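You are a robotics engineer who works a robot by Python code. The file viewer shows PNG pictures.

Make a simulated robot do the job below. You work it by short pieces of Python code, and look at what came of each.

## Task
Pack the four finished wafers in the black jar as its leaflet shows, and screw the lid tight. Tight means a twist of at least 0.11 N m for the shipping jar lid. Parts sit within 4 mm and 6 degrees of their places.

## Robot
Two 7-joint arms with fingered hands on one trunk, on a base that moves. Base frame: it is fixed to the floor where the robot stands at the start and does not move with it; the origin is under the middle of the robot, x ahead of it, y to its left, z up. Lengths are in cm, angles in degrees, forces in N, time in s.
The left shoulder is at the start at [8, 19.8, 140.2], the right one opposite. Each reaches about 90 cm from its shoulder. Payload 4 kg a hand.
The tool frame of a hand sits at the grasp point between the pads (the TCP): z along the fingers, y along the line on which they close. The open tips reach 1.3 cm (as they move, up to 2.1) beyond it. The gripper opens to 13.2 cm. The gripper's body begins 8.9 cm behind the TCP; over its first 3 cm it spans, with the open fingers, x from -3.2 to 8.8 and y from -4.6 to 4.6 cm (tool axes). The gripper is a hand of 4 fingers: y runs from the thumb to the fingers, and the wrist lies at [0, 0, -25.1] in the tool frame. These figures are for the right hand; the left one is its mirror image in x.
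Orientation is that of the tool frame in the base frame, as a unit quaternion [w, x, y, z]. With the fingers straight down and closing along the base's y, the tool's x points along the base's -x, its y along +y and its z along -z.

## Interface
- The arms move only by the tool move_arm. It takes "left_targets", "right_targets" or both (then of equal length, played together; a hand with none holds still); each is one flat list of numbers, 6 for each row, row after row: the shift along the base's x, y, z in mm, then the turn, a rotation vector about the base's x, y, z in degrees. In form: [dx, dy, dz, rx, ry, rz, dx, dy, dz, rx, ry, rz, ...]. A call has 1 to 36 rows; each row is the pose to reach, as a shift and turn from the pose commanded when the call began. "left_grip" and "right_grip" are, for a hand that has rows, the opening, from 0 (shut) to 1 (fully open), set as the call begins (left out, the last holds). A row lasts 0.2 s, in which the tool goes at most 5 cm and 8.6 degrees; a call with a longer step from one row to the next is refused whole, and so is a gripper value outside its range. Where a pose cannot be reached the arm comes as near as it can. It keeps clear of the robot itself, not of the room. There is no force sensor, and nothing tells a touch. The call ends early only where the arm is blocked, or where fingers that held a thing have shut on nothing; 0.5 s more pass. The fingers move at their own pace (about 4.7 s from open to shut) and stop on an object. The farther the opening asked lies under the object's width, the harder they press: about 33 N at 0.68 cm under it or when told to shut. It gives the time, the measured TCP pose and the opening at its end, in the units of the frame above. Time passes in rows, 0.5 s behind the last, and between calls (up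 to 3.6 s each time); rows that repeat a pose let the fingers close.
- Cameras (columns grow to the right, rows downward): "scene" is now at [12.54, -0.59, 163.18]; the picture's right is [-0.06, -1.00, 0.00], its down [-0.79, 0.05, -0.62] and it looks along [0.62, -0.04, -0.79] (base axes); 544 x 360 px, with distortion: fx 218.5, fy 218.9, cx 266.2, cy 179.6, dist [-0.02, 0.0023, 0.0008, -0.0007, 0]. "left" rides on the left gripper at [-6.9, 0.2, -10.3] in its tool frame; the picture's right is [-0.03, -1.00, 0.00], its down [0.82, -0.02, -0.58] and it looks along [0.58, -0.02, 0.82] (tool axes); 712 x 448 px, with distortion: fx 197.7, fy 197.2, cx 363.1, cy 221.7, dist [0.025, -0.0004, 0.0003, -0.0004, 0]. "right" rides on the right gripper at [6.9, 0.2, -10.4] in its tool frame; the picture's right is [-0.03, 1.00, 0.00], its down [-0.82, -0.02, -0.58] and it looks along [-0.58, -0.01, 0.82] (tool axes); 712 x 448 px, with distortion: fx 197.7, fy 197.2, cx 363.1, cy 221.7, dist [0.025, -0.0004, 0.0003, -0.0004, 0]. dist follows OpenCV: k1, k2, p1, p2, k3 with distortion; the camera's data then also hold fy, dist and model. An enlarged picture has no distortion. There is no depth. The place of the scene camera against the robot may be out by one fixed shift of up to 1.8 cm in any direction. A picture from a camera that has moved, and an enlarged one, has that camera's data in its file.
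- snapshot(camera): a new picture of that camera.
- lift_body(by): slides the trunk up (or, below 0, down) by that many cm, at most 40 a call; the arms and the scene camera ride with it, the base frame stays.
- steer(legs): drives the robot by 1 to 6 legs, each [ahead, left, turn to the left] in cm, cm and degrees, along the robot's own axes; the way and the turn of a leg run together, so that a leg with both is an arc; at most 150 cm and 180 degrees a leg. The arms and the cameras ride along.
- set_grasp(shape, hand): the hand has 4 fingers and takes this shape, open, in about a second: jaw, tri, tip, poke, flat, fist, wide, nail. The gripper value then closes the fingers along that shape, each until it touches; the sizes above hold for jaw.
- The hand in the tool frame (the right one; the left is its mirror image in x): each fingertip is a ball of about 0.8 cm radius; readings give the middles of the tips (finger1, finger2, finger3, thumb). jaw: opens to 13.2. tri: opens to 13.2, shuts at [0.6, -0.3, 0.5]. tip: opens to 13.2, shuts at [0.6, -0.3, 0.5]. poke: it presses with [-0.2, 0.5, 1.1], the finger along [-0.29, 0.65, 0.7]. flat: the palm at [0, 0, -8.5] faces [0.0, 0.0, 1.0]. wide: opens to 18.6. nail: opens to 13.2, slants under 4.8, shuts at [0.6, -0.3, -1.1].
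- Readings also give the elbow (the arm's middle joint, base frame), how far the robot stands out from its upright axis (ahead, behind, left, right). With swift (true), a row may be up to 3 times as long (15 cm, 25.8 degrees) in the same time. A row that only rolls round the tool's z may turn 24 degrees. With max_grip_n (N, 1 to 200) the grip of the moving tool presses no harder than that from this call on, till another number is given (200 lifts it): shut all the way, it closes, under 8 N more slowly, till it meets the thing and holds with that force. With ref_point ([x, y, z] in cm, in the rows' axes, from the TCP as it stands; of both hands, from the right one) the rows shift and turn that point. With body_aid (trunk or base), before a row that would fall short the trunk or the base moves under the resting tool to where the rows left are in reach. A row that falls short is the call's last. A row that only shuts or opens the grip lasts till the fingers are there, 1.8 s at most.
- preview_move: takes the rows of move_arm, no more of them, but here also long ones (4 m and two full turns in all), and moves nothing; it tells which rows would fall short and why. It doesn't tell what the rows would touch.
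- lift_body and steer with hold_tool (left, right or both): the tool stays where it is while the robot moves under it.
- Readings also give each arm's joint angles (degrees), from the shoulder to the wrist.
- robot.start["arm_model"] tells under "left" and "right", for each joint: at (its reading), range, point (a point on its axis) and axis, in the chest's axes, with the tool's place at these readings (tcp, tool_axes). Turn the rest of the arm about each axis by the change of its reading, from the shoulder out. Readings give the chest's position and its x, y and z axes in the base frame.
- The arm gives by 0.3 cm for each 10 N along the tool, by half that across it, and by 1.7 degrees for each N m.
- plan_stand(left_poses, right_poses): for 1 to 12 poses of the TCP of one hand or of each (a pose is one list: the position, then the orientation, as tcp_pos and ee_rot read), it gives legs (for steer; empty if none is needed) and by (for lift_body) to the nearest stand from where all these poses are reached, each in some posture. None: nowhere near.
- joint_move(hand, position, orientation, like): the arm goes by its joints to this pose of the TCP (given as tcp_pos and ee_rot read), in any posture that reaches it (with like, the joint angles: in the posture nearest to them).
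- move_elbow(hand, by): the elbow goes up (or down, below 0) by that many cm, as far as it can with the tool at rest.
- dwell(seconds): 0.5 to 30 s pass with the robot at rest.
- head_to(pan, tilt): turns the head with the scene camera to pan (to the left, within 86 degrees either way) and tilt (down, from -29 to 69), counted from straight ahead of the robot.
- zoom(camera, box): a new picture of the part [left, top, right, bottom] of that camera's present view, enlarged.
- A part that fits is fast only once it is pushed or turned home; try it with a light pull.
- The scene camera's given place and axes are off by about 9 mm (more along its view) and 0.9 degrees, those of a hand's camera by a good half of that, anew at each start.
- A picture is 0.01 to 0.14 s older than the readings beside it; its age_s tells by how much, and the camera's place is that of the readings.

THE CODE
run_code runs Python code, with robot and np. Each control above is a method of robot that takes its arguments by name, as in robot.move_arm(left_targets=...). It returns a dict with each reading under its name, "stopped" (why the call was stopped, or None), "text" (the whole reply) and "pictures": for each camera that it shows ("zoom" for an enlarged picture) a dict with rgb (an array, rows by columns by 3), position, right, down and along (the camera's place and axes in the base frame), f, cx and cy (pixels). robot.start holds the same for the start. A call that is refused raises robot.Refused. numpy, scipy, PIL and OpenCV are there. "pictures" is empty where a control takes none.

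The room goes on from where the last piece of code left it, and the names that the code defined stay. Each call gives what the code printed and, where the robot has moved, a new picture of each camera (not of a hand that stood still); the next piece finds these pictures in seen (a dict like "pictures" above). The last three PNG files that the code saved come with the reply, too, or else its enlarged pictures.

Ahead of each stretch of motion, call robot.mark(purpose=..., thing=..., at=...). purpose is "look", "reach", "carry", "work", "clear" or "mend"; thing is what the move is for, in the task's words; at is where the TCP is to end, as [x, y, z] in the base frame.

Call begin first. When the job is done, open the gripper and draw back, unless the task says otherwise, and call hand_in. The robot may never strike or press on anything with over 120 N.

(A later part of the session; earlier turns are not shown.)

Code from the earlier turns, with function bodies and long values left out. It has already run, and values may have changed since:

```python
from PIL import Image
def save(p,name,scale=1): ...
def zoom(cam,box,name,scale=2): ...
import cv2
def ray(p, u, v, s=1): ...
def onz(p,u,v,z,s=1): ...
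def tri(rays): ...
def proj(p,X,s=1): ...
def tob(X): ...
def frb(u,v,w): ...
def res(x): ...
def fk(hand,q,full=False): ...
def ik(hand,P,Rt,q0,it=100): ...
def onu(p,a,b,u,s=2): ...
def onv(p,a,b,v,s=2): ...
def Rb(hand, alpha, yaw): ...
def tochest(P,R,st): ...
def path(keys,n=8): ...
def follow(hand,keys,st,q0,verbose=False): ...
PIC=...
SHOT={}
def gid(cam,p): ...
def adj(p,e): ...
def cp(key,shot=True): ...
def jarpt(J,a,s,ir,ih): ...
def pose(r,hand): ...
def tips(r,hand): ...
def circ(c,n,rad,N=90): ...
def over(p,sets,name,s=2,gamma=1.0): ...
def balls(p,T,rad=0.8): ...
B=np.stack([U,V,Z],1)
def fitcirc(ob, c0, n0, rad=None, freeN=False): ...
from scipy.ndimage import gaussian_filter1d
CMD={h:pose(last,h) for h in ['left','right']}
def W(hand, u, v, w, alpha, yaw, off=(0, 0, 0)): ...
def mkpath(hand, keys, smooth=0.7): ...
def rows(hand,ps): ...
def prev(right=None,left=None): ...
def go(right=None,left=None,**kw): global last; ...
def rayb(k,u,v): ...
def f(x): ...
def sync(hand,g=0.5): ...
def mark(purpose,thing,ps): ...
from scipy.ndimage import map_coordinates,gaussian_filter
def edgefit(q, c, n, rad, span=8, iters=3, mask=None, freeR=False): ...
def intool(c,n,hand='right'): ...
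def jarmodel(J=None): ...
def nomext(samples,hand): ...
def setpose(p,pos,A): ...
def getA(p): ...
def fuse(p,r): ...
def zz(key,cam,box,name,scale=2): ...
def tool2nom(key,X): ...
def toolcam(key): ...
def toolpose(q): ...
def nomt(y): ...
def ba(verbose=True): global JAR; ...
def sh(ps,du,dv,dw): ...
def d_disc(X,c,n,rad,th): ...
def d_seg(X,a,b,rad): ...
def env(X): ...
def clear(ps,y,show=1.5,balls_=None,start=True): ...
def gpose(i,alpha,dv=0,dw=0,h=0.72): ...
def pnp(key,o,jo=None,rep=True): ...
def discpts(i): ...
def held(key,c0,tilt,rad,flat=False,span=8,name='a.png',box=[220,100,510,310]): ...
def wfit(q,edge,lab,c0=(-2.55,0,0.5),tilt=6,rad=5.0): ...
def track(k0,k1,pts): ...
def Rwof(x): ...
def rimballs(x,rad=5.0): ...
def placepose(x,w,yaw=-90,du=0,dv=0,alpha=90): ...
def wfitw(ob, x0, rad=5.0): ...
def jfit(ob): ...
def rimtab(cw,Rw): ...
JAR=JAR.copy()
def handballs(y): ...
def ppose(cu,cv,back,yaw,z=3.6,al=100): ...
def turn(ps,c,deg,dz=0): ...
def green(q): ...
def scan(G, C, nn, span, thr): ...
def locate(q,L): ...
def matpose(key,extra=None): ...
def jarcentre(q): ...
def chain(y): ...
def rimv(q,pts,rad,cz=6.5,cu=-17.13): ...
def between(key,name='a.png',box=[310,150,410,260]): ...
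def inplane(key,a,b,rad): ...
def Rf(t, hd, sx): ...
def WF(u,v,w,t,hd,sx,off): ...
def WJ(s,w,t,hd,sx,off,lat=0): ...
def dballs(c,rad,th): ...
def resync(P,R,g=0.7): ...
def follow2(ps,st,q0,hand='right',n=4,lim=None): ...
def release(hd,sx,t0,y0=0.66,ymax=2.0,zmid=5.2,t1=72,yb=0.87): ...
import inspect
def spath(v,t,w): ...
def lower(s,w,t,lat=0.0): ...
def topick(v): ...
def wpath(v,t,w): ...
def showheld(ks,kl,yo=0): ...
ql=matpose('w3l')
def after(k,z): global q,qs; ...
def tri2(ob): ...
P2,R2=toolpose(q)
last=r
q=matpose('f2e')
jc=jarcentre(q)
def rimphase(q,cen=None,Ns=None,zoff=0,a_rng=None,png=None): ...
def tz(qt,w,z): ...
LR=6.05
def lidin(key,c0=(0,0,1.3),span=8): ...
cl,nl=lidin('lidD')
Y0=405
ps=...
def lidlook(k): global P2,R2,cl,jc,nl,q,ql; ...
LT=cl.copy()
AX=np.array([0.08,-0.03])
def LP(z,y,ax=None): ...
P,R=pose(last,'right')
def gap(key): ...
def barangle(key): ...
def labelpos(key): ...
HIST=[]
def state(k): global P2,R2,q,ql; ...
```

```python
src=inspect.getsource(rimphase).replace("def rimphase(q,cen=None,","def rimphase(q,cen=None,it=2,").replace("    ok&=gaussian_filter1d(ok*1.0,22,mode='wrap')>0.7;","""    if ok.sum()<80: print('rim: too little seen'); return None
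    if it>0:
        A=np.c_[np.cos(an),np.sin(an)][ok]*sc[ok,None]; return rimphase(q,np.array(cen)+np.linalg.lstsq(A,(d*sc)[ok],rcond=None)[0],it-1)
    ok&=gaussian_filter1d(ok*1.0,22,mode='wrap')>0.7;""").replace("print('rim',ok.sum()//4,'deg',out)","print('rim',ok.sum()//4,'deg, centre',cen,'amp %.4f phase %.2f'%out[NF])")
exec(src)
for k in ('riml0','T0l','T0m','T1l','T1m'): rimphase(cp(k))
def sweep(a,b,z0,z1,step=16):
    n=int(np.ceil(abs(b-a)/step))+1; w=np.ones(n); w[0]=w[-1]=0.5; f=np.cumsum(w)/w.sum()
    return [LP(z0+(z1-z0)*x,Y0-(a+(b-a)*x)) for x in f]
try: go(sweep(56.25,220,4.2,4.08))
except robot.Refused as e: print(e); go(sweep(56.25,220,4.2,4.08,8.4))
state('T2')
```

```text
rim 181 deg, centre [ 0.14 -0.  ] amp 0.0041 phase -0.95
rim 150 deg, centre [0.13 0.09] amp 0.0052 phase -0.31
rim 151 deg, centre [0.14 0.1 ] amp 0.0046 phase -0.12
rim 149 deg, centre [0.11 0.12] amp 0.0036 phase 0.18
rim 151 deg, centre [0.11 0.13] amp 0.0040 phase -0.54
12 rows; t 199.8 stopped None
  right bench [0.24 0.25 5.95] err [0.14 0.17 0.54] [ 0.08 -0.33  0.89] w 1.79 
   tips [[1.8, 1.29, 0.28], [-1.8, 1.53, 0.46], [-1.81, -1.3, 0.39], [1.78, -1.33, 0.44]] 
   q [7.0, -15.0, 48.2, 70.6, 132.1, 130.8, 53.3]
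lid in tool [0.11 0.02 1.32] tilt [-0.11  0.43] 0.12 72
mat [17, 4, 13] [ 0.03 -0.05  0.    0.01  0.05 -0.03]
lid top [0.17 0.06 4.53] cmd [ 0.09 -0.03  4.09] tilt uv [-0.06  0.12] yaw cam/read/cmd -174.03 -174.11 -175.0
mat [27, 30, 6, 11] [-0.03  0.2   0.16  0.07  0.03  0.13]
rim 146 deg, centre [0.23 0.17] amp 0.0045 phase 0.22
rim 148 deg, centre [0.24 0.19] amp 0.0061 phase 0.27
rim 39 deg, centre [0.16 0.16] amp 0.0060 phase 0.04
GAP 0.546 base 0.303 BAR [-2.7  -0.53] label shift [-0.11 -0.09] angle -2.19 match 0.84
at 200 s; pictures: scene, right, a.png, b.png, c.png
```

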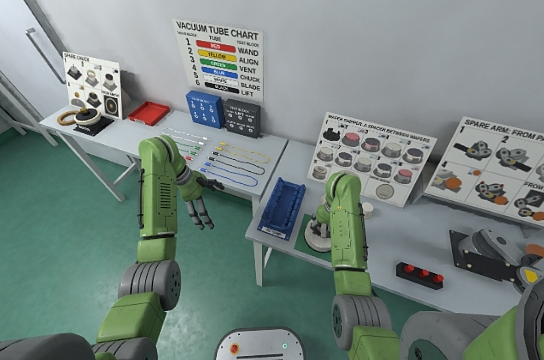

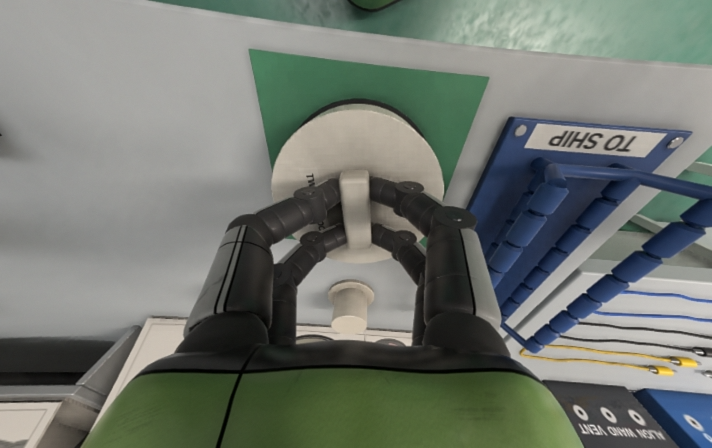

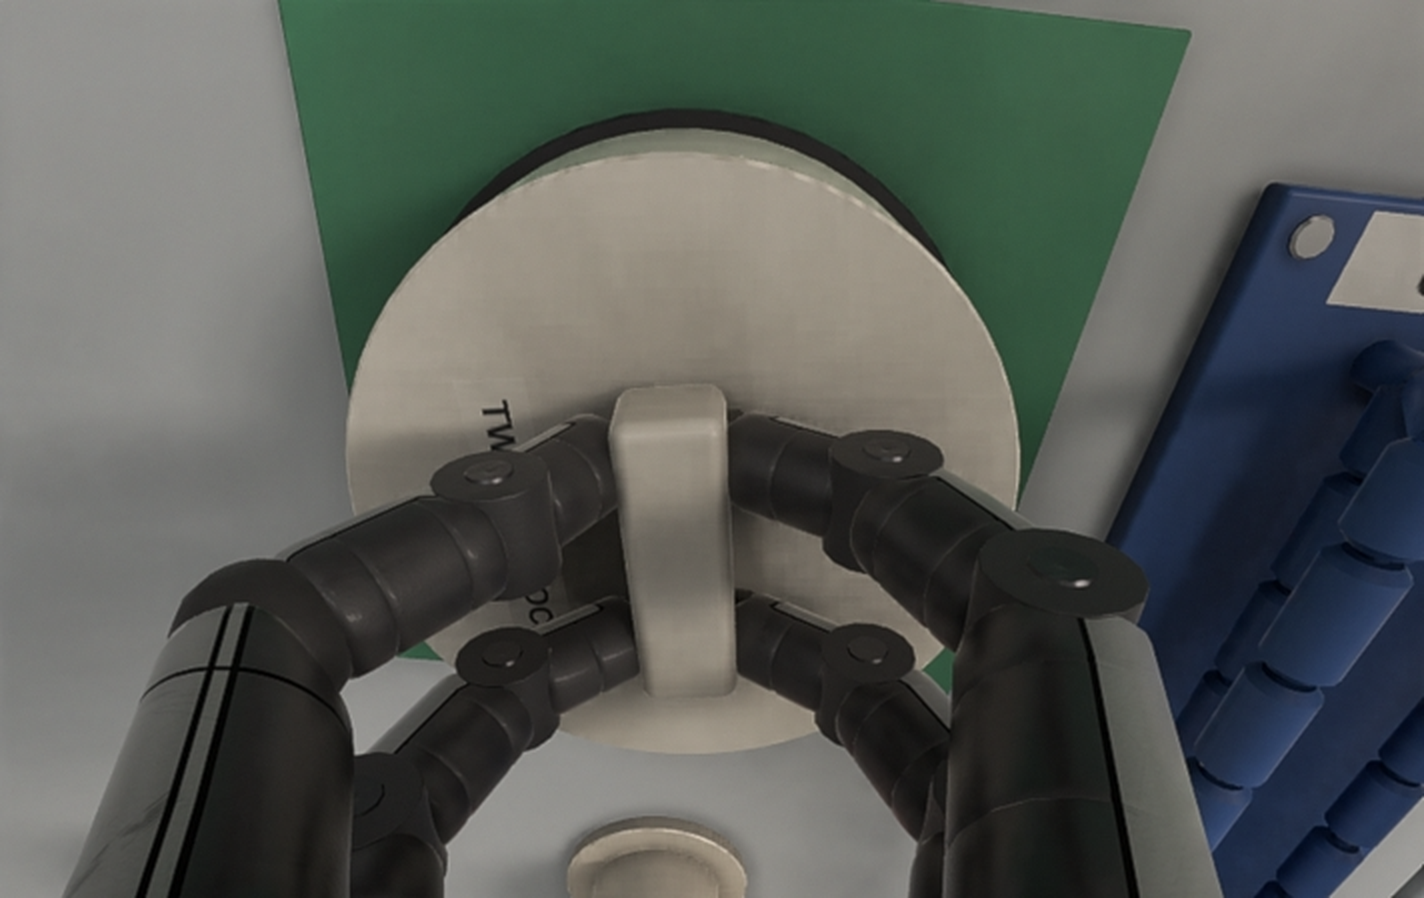

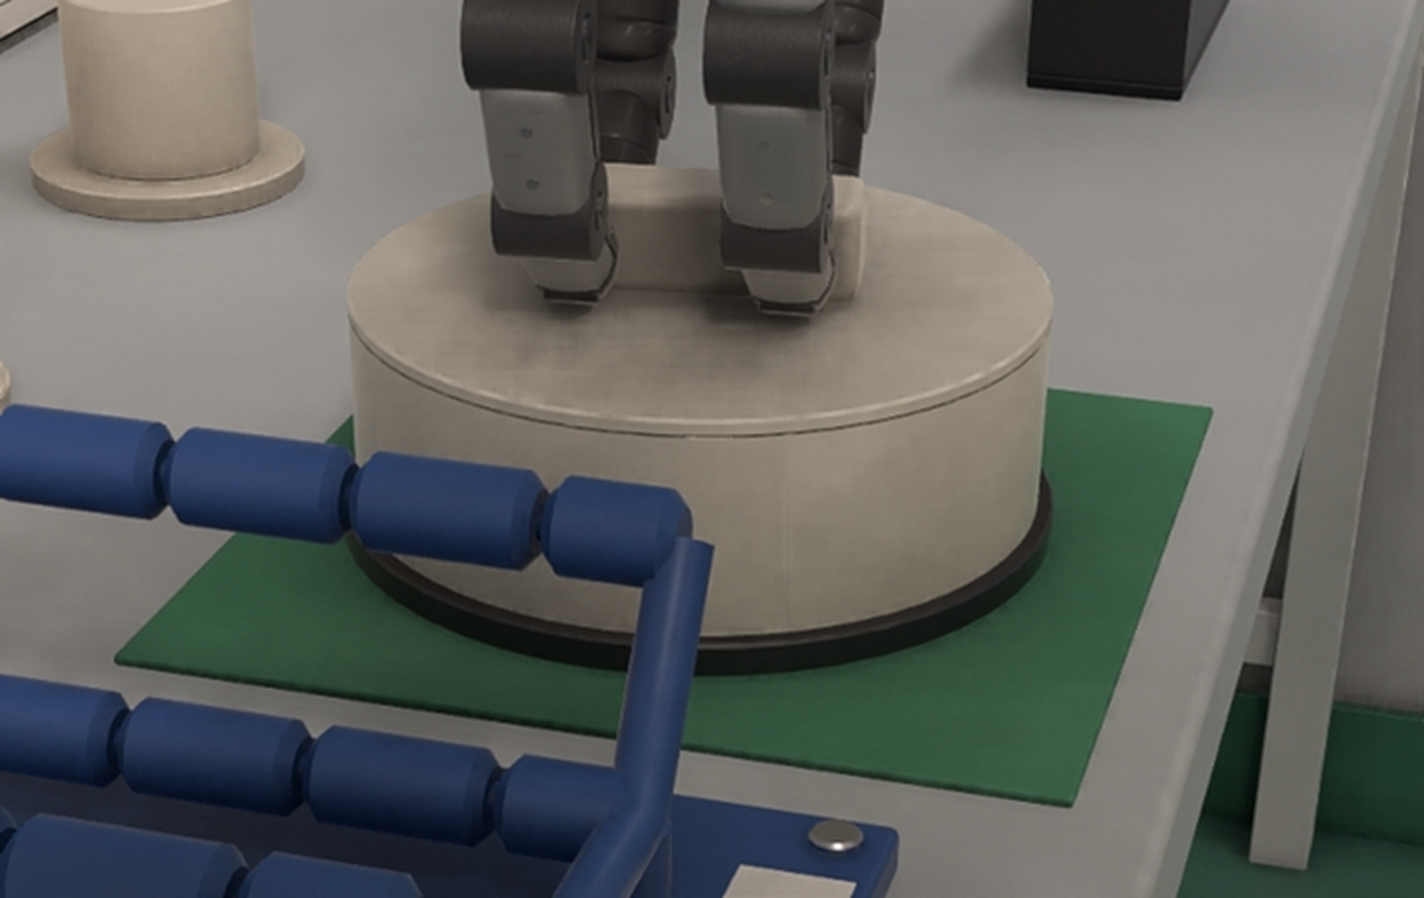

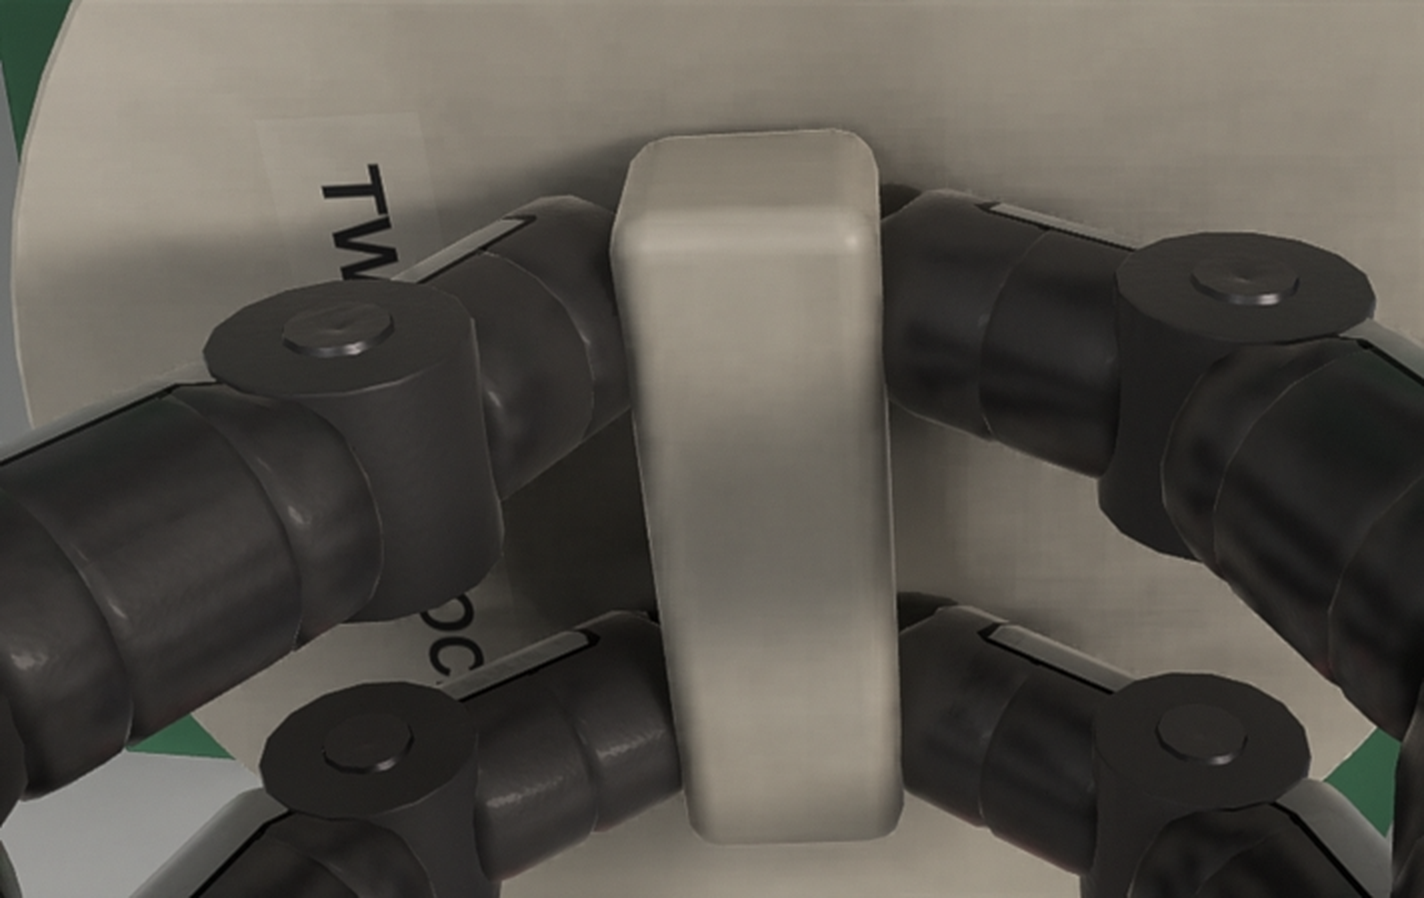

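```python
def avgz(key,cam,box,n=8):
    acc=0
    for i in range(n): p=zz(key,cam,box,'t.png'); acc=acc+p['rgb'].astype(float)
    return acc/n
def enh(im,s1=1.0,s2=8,g=25):
    y=im.astype(float).mean(2); m=(y<62).astype(float); m=cv2.erode(m,np.ones((3,3)))
    f=lambda s:gaussian_filter(y*m,s)/np.maximum(gaussian_filter(m,s),1e-3)
    return np.clip(128+g*(f(s1)-f(s2))*m,0,255).astype(np.uint8)
A=avgz('rim1','right',[300,85,420,160])
Image.fromarray(cv2.resize(enh(PIC['rim0'][1]['rgb'],1.2,8,50),None,fx=2,fy=2)).save('a.png')
Image.fromarray(cv2.resize(enh(A,0.7,5,50),None,fx=2,fy=2)).save('b.png')
st=np.vstack([PIC[k][1]['rgb'][::-1,::-1][230:380,70:650] for k in ('T0m','T1m','T2m')])
Image.fromarray(cv2.resize((255*np.clip(st/110.,0,1)**0.7).astype(np.uint8),None,fx=2.4,fy=2.4,interpolation=cv2.INTER_CUBIC)).save('c.png')
for k in ('T0l','T0m','T1l','T1m','T2l','T2m','L2l'): print(k,gap(k))
```

```text
T0l (np.float64(0.7437500000000002), np.float64(0.22512500000000035))
T0m (np.float64(0.7493750000000002), np.float64(0.23112500000000036))
T1l (np.float64(0.6828750000000001), np.float64(0.22275000000000036))
T1m (np.float64(0.6882500000000003), np.float64(0.22800000000000037))
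T2l (np.float64(0.539), np.float64(0.29737500000000044))
T2m (np.float64(0.5455000000000001), np.float64(0.3026250000000005))
L2l (np.float64(0.7433750000000001), np.float64(0.22525000000000037))
at 200 s; pictures: a.png, b.png, c.png
```

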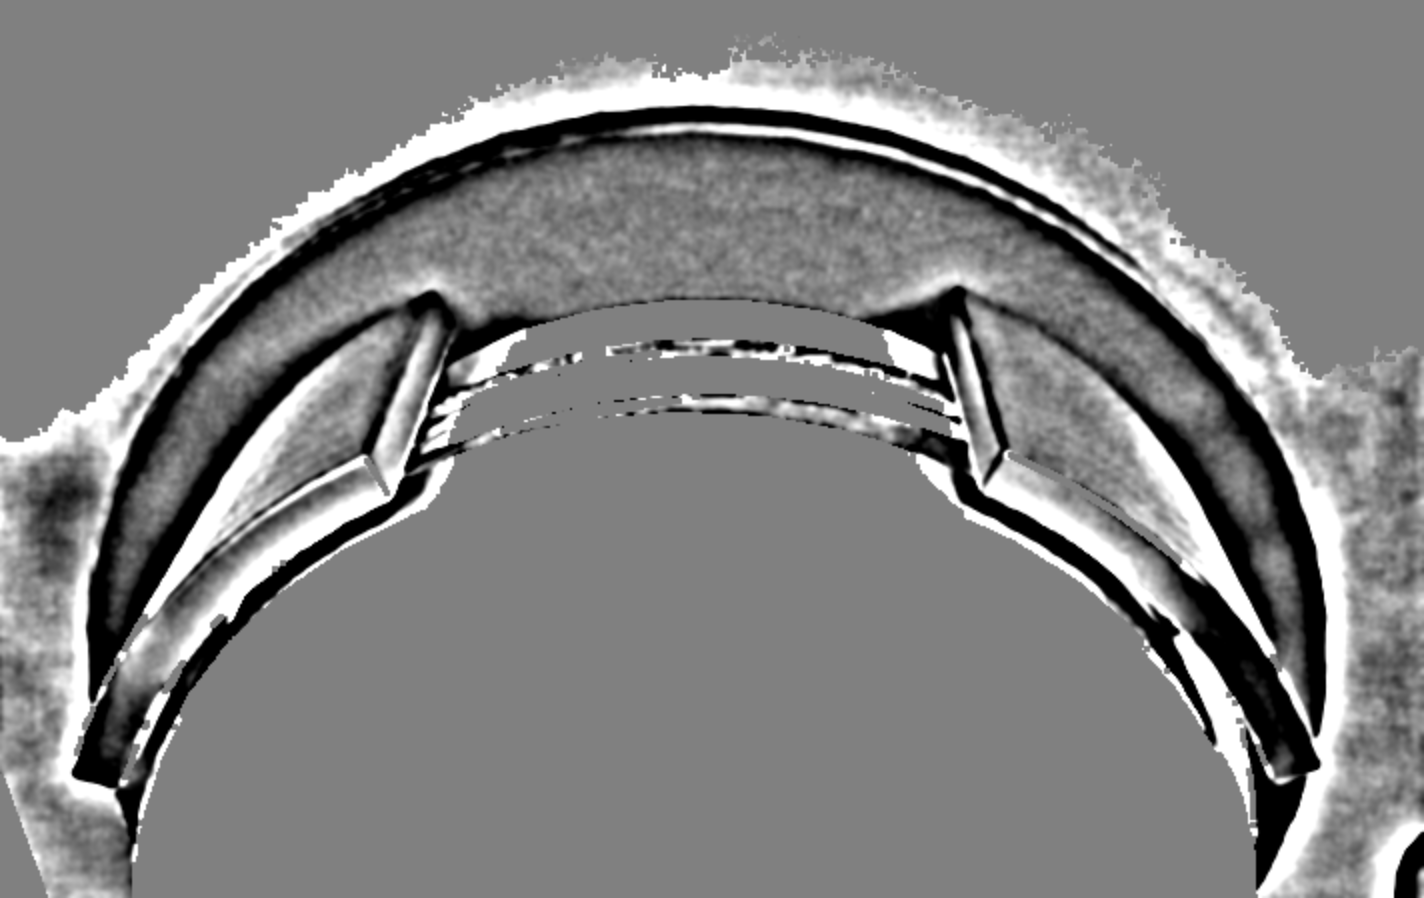

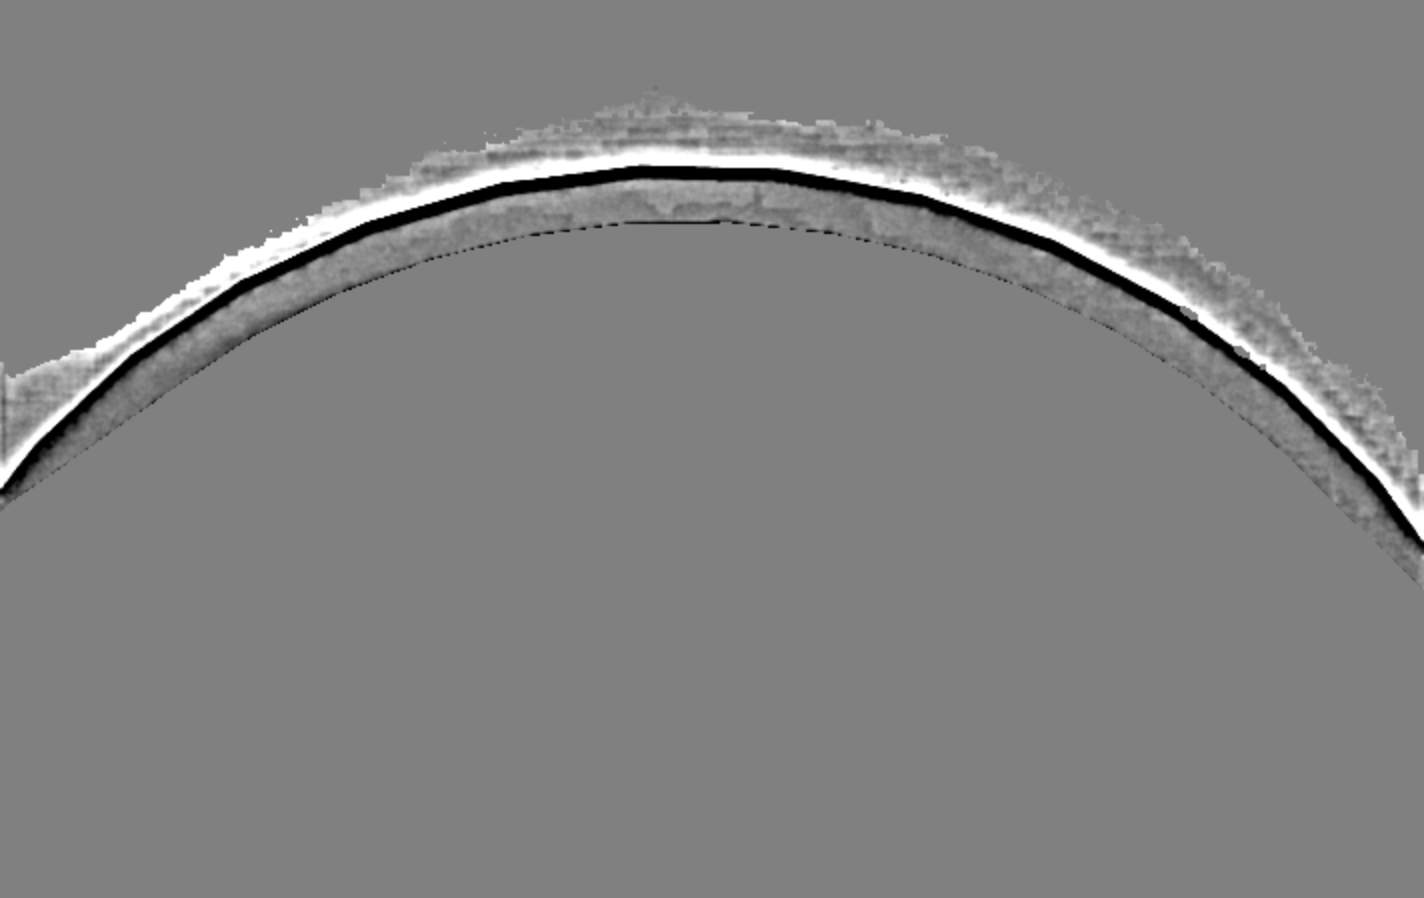

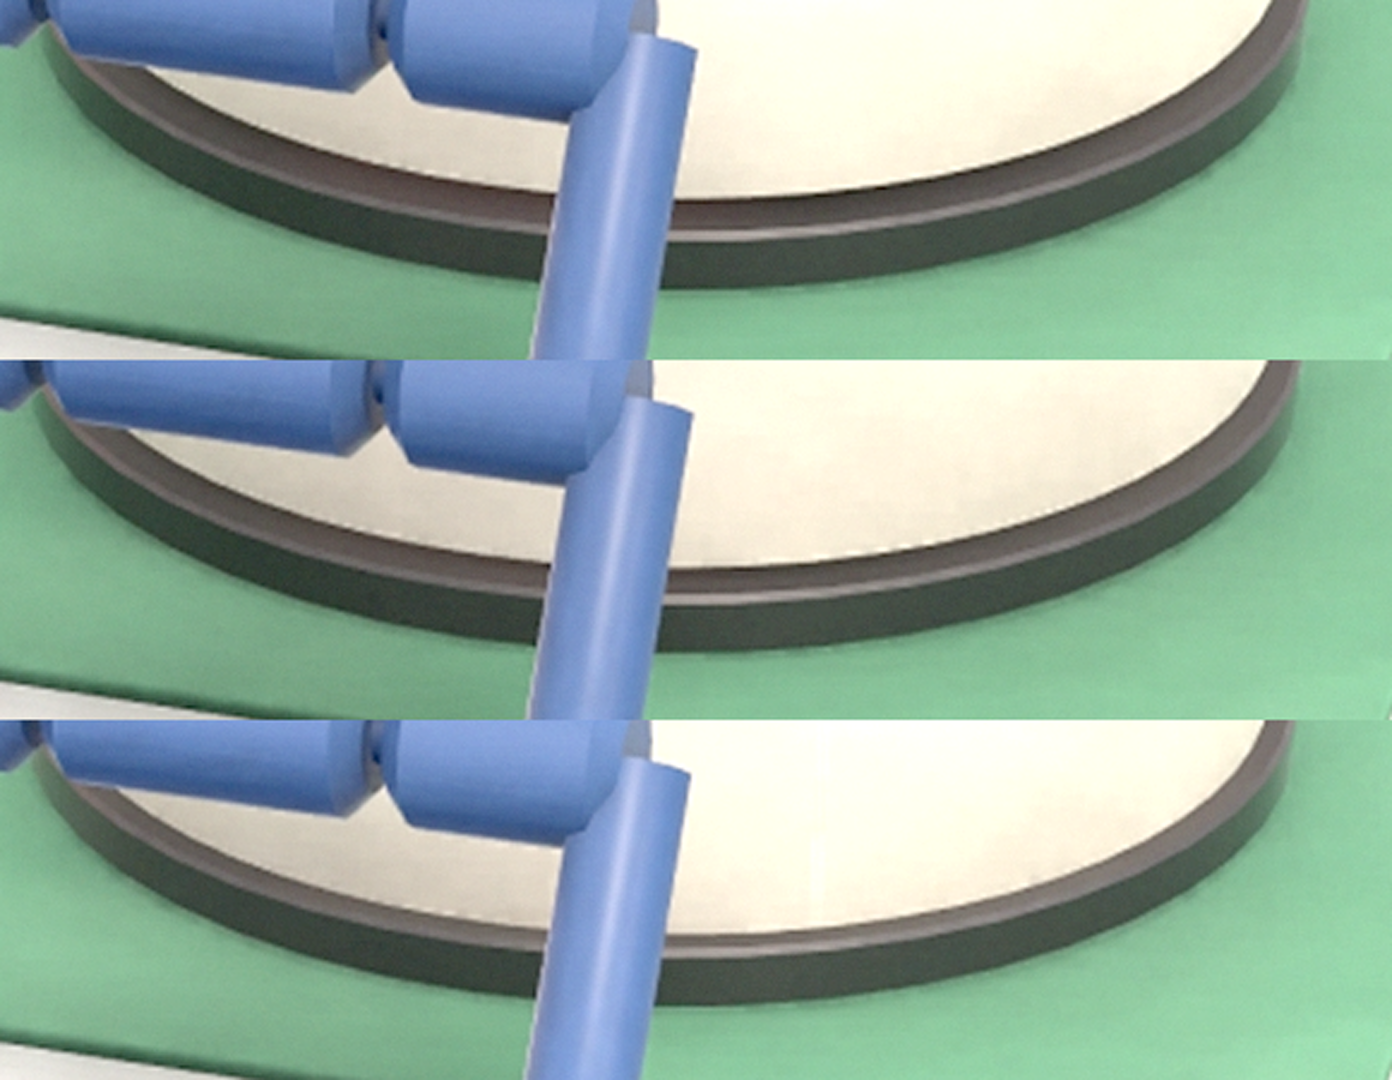

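```python
AX=np.array([0.08,-0.03])
ps=[LP(4.3,Y0-219.2),LP(4.55,Y0-217.8),LP(4.78,Y0-217),LP(4.87,Y0-217)]
mark("work","shipping jar lid",ps); go(ps); state('T3')
```

```text
4 rows; t 200.8 stopped None
  right bench [0.1  0.12 6.06] err [ 0.01  0.03 -0.14] [-0.14  0.08  0.1 ] w 1.78 
   tips [[1.8, 1.29, 0.28], [-1.8, 1.38, 0.37], [-1.82, -1.43, 0.41], [1.83, -1.37, 0.39]] 
   q [7.3, -16.0, 49.2, 71.1, 132.1, 131.5, 50.4]
lid in tool [0.12 0.   1.32] tilt [0.09 0.92] 0.06 72
mat [15, 11, 13] [ 0.05 -0.02 -0.04  0.02  0.04 -0.  ]
lid top [ 0.11 -0.07  4.81] cmd [ 0.11 -0.04  4.88] tilt uv [-0.94 -0.34] yaw cam/read/cmd -171.91 -171.9 -172.0
mat [27, 30, 5, 12] [-0.06  0.15  0.08  0.04  0.01  0.17]
rim 103 deg, centre [0.43 0.07] amp 0.0027 phase 1.85
rim 135 deg, centre [0.38 0.06] amp 0.0078 phase 0.73
rim 45 deg, centre [ 0.03 -0.  ] amp 0.0053 phase 0.06
GAP 0.732 base 0.415 BAR [-0.83  1.05] label shift [ 0.01 -0.04] angle -0.21 match 0.90
at 201 s; pictures: scene, a.png, b.png, c.png
```

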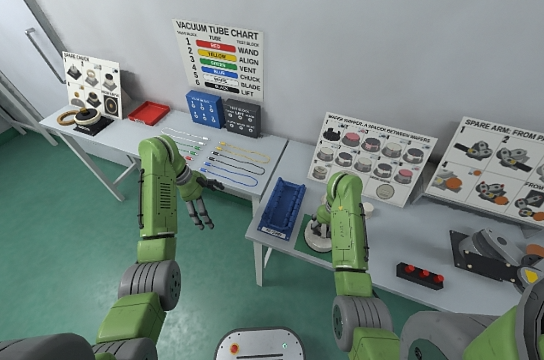

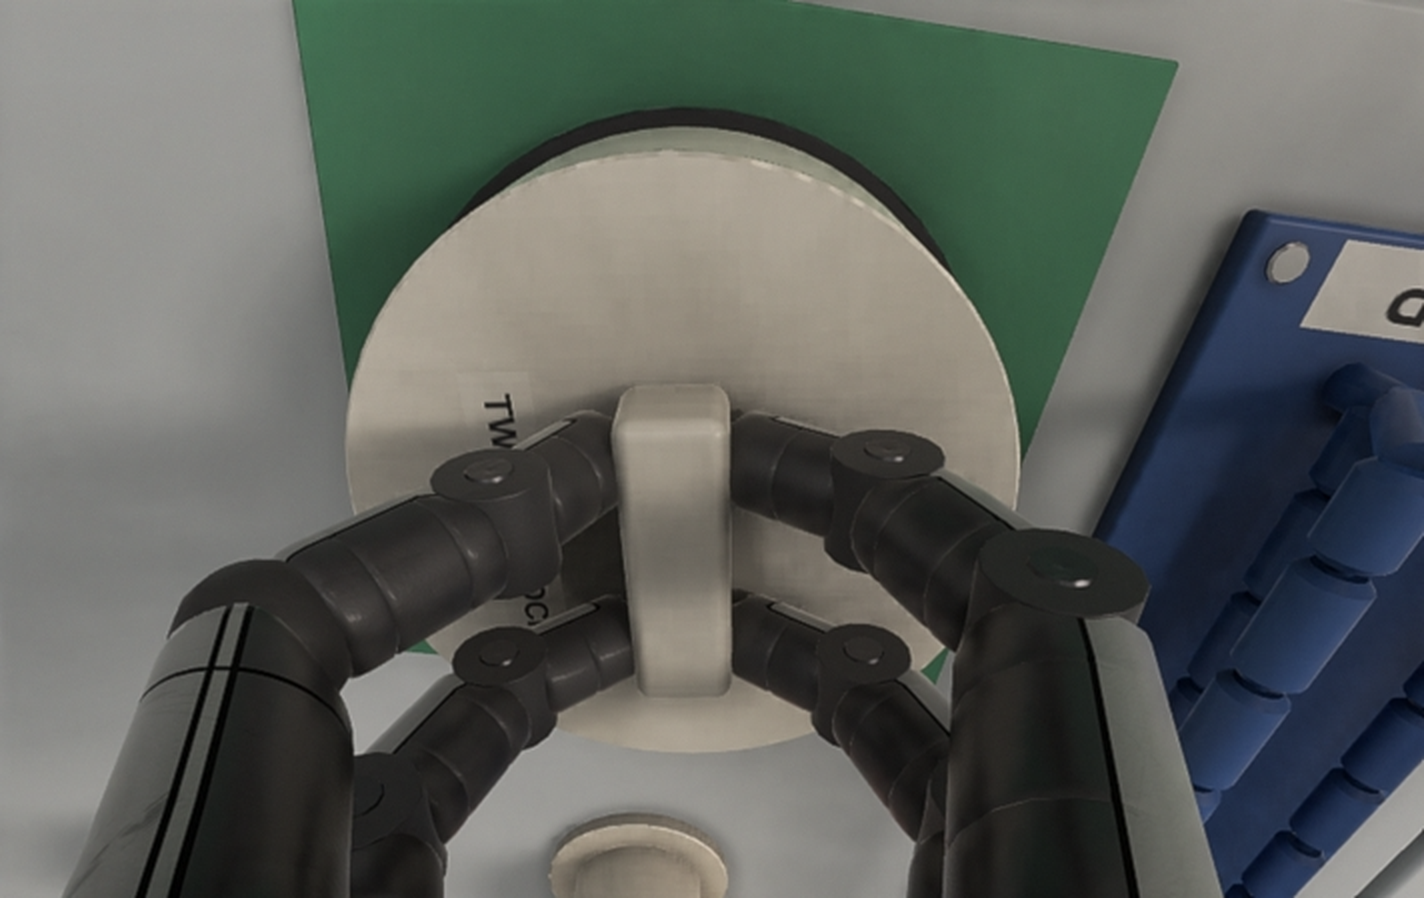

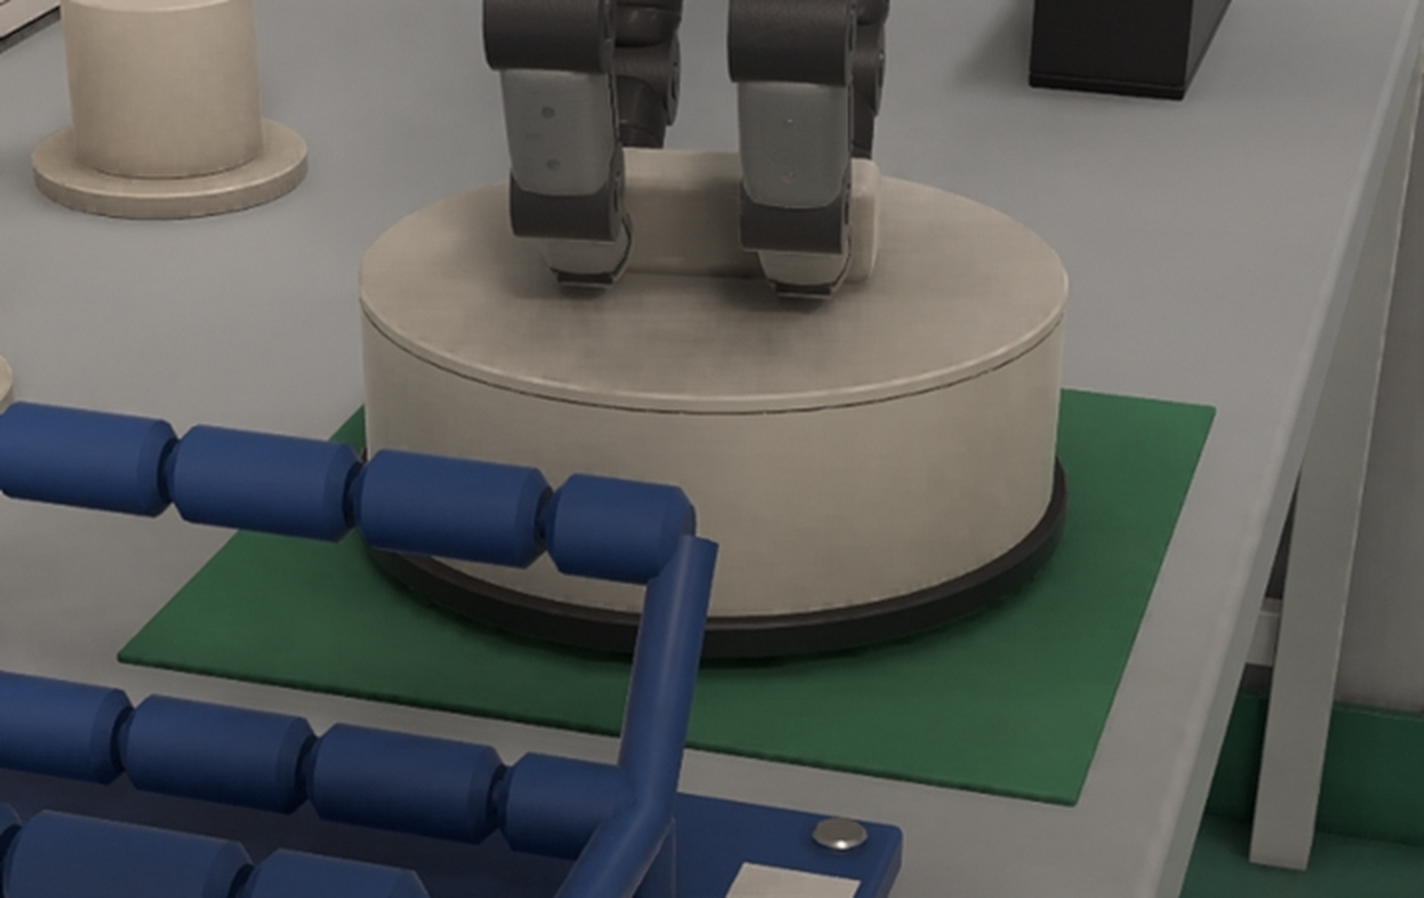

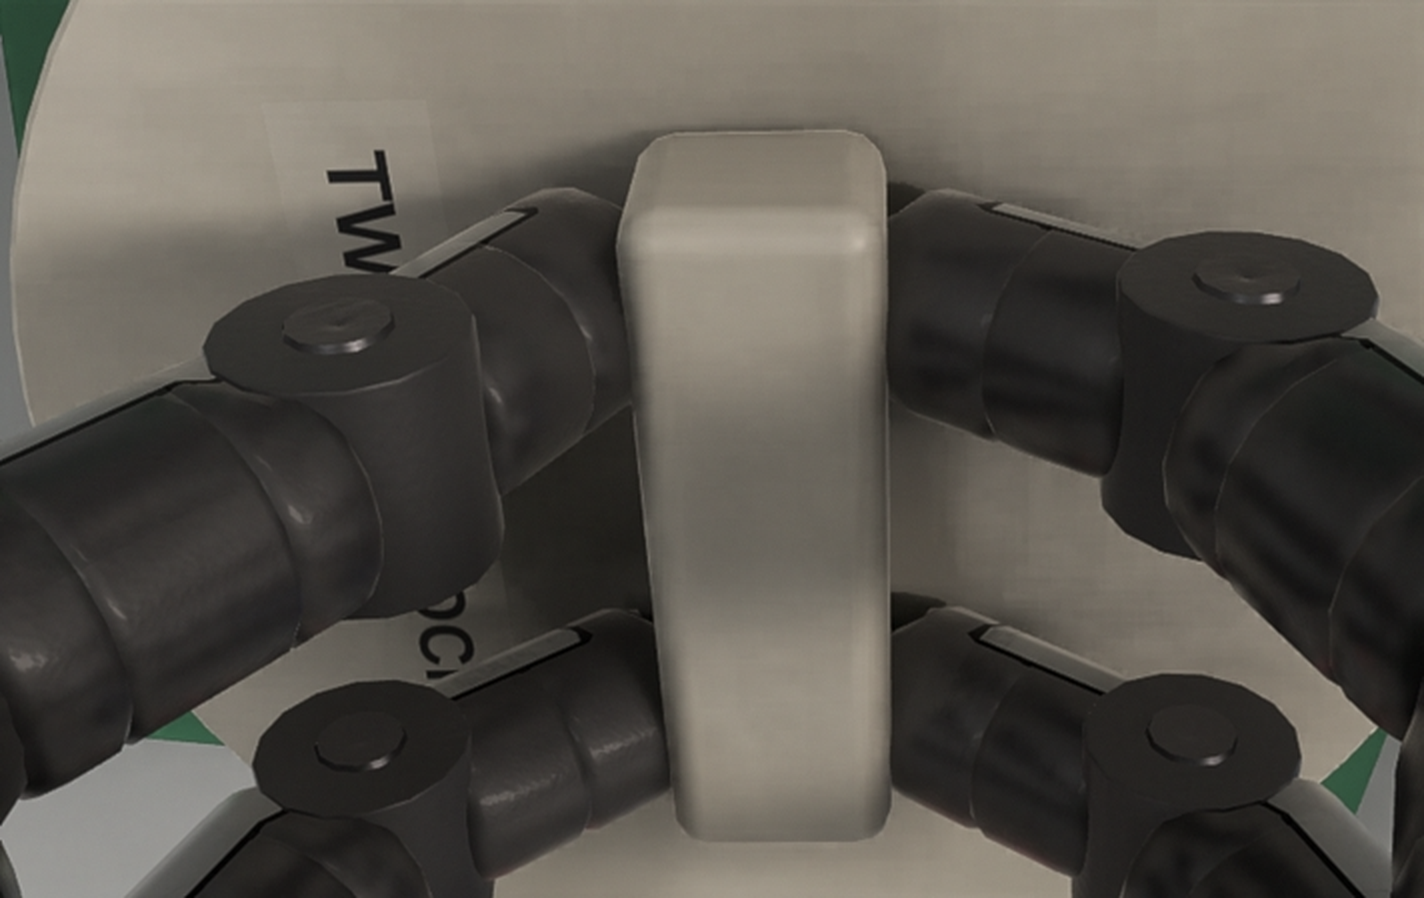

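```python
AX=np.array([0.04,0.0])
ps=[LP(4.9,Y0-d) for d in (215.5,211,205,199,193,188.5,187)]+[LP(z,Y0-187) for z in (4.72,4.55)]
mark("mend","black jar",ps); go(ps); state('T4')
zz('T4s','scene',[288,205,352,268],'c.png')
```

```text
9 rows; t 203.1 stopped None
  right bench [-0.2   0.11  5.92] err [-0.19  0.    0.04] [ 0.    0.   -0.02] w 1.79 
   tips [[1.8, 1.29, 0.28], [-1.8, 1.38, 0.37], [-1.78, -1.29, 0.39], [1.83, -1.37, 0.39]] 
   q [6.9, -17.2, 52.1, 68.0, 133.8, 128.8, 22.7]
lid in tool [0.13 0.   1.31] tilt [0.01 0.32] 0.01 72
mat [9, 19, 22, 4] [-0.05 -0.04  0.01  0.03 -0.01  0.07]
lid top [-0.04 -0.    4.53] cmd [0.07 0.   4.56] tilt uv [-0.25 -0.17] yaw cam/read/cmd -142.11 -142.02 -142.0
mat [27, 30, 5, 11] [-0.06  0.18  0.08  0.05  0.01  0.16]
rim 149 deg, centre [0.09 0.08] amp 0.0057 phase 0.02
rim 138 deg, centre [0.1  0.09] amp 0.0055 phase 0.41
rim 43 deg, centre [-0.11  0.06] amp 0.0049 phase 0.23
GAP 0.558 base 0.217 BAR [-0.83  1.05] label shift [ 0.   -0.04] angle -0.37 match 0.97
at 203 s; pictures: scene, right, a.png, b.png, c.png
```

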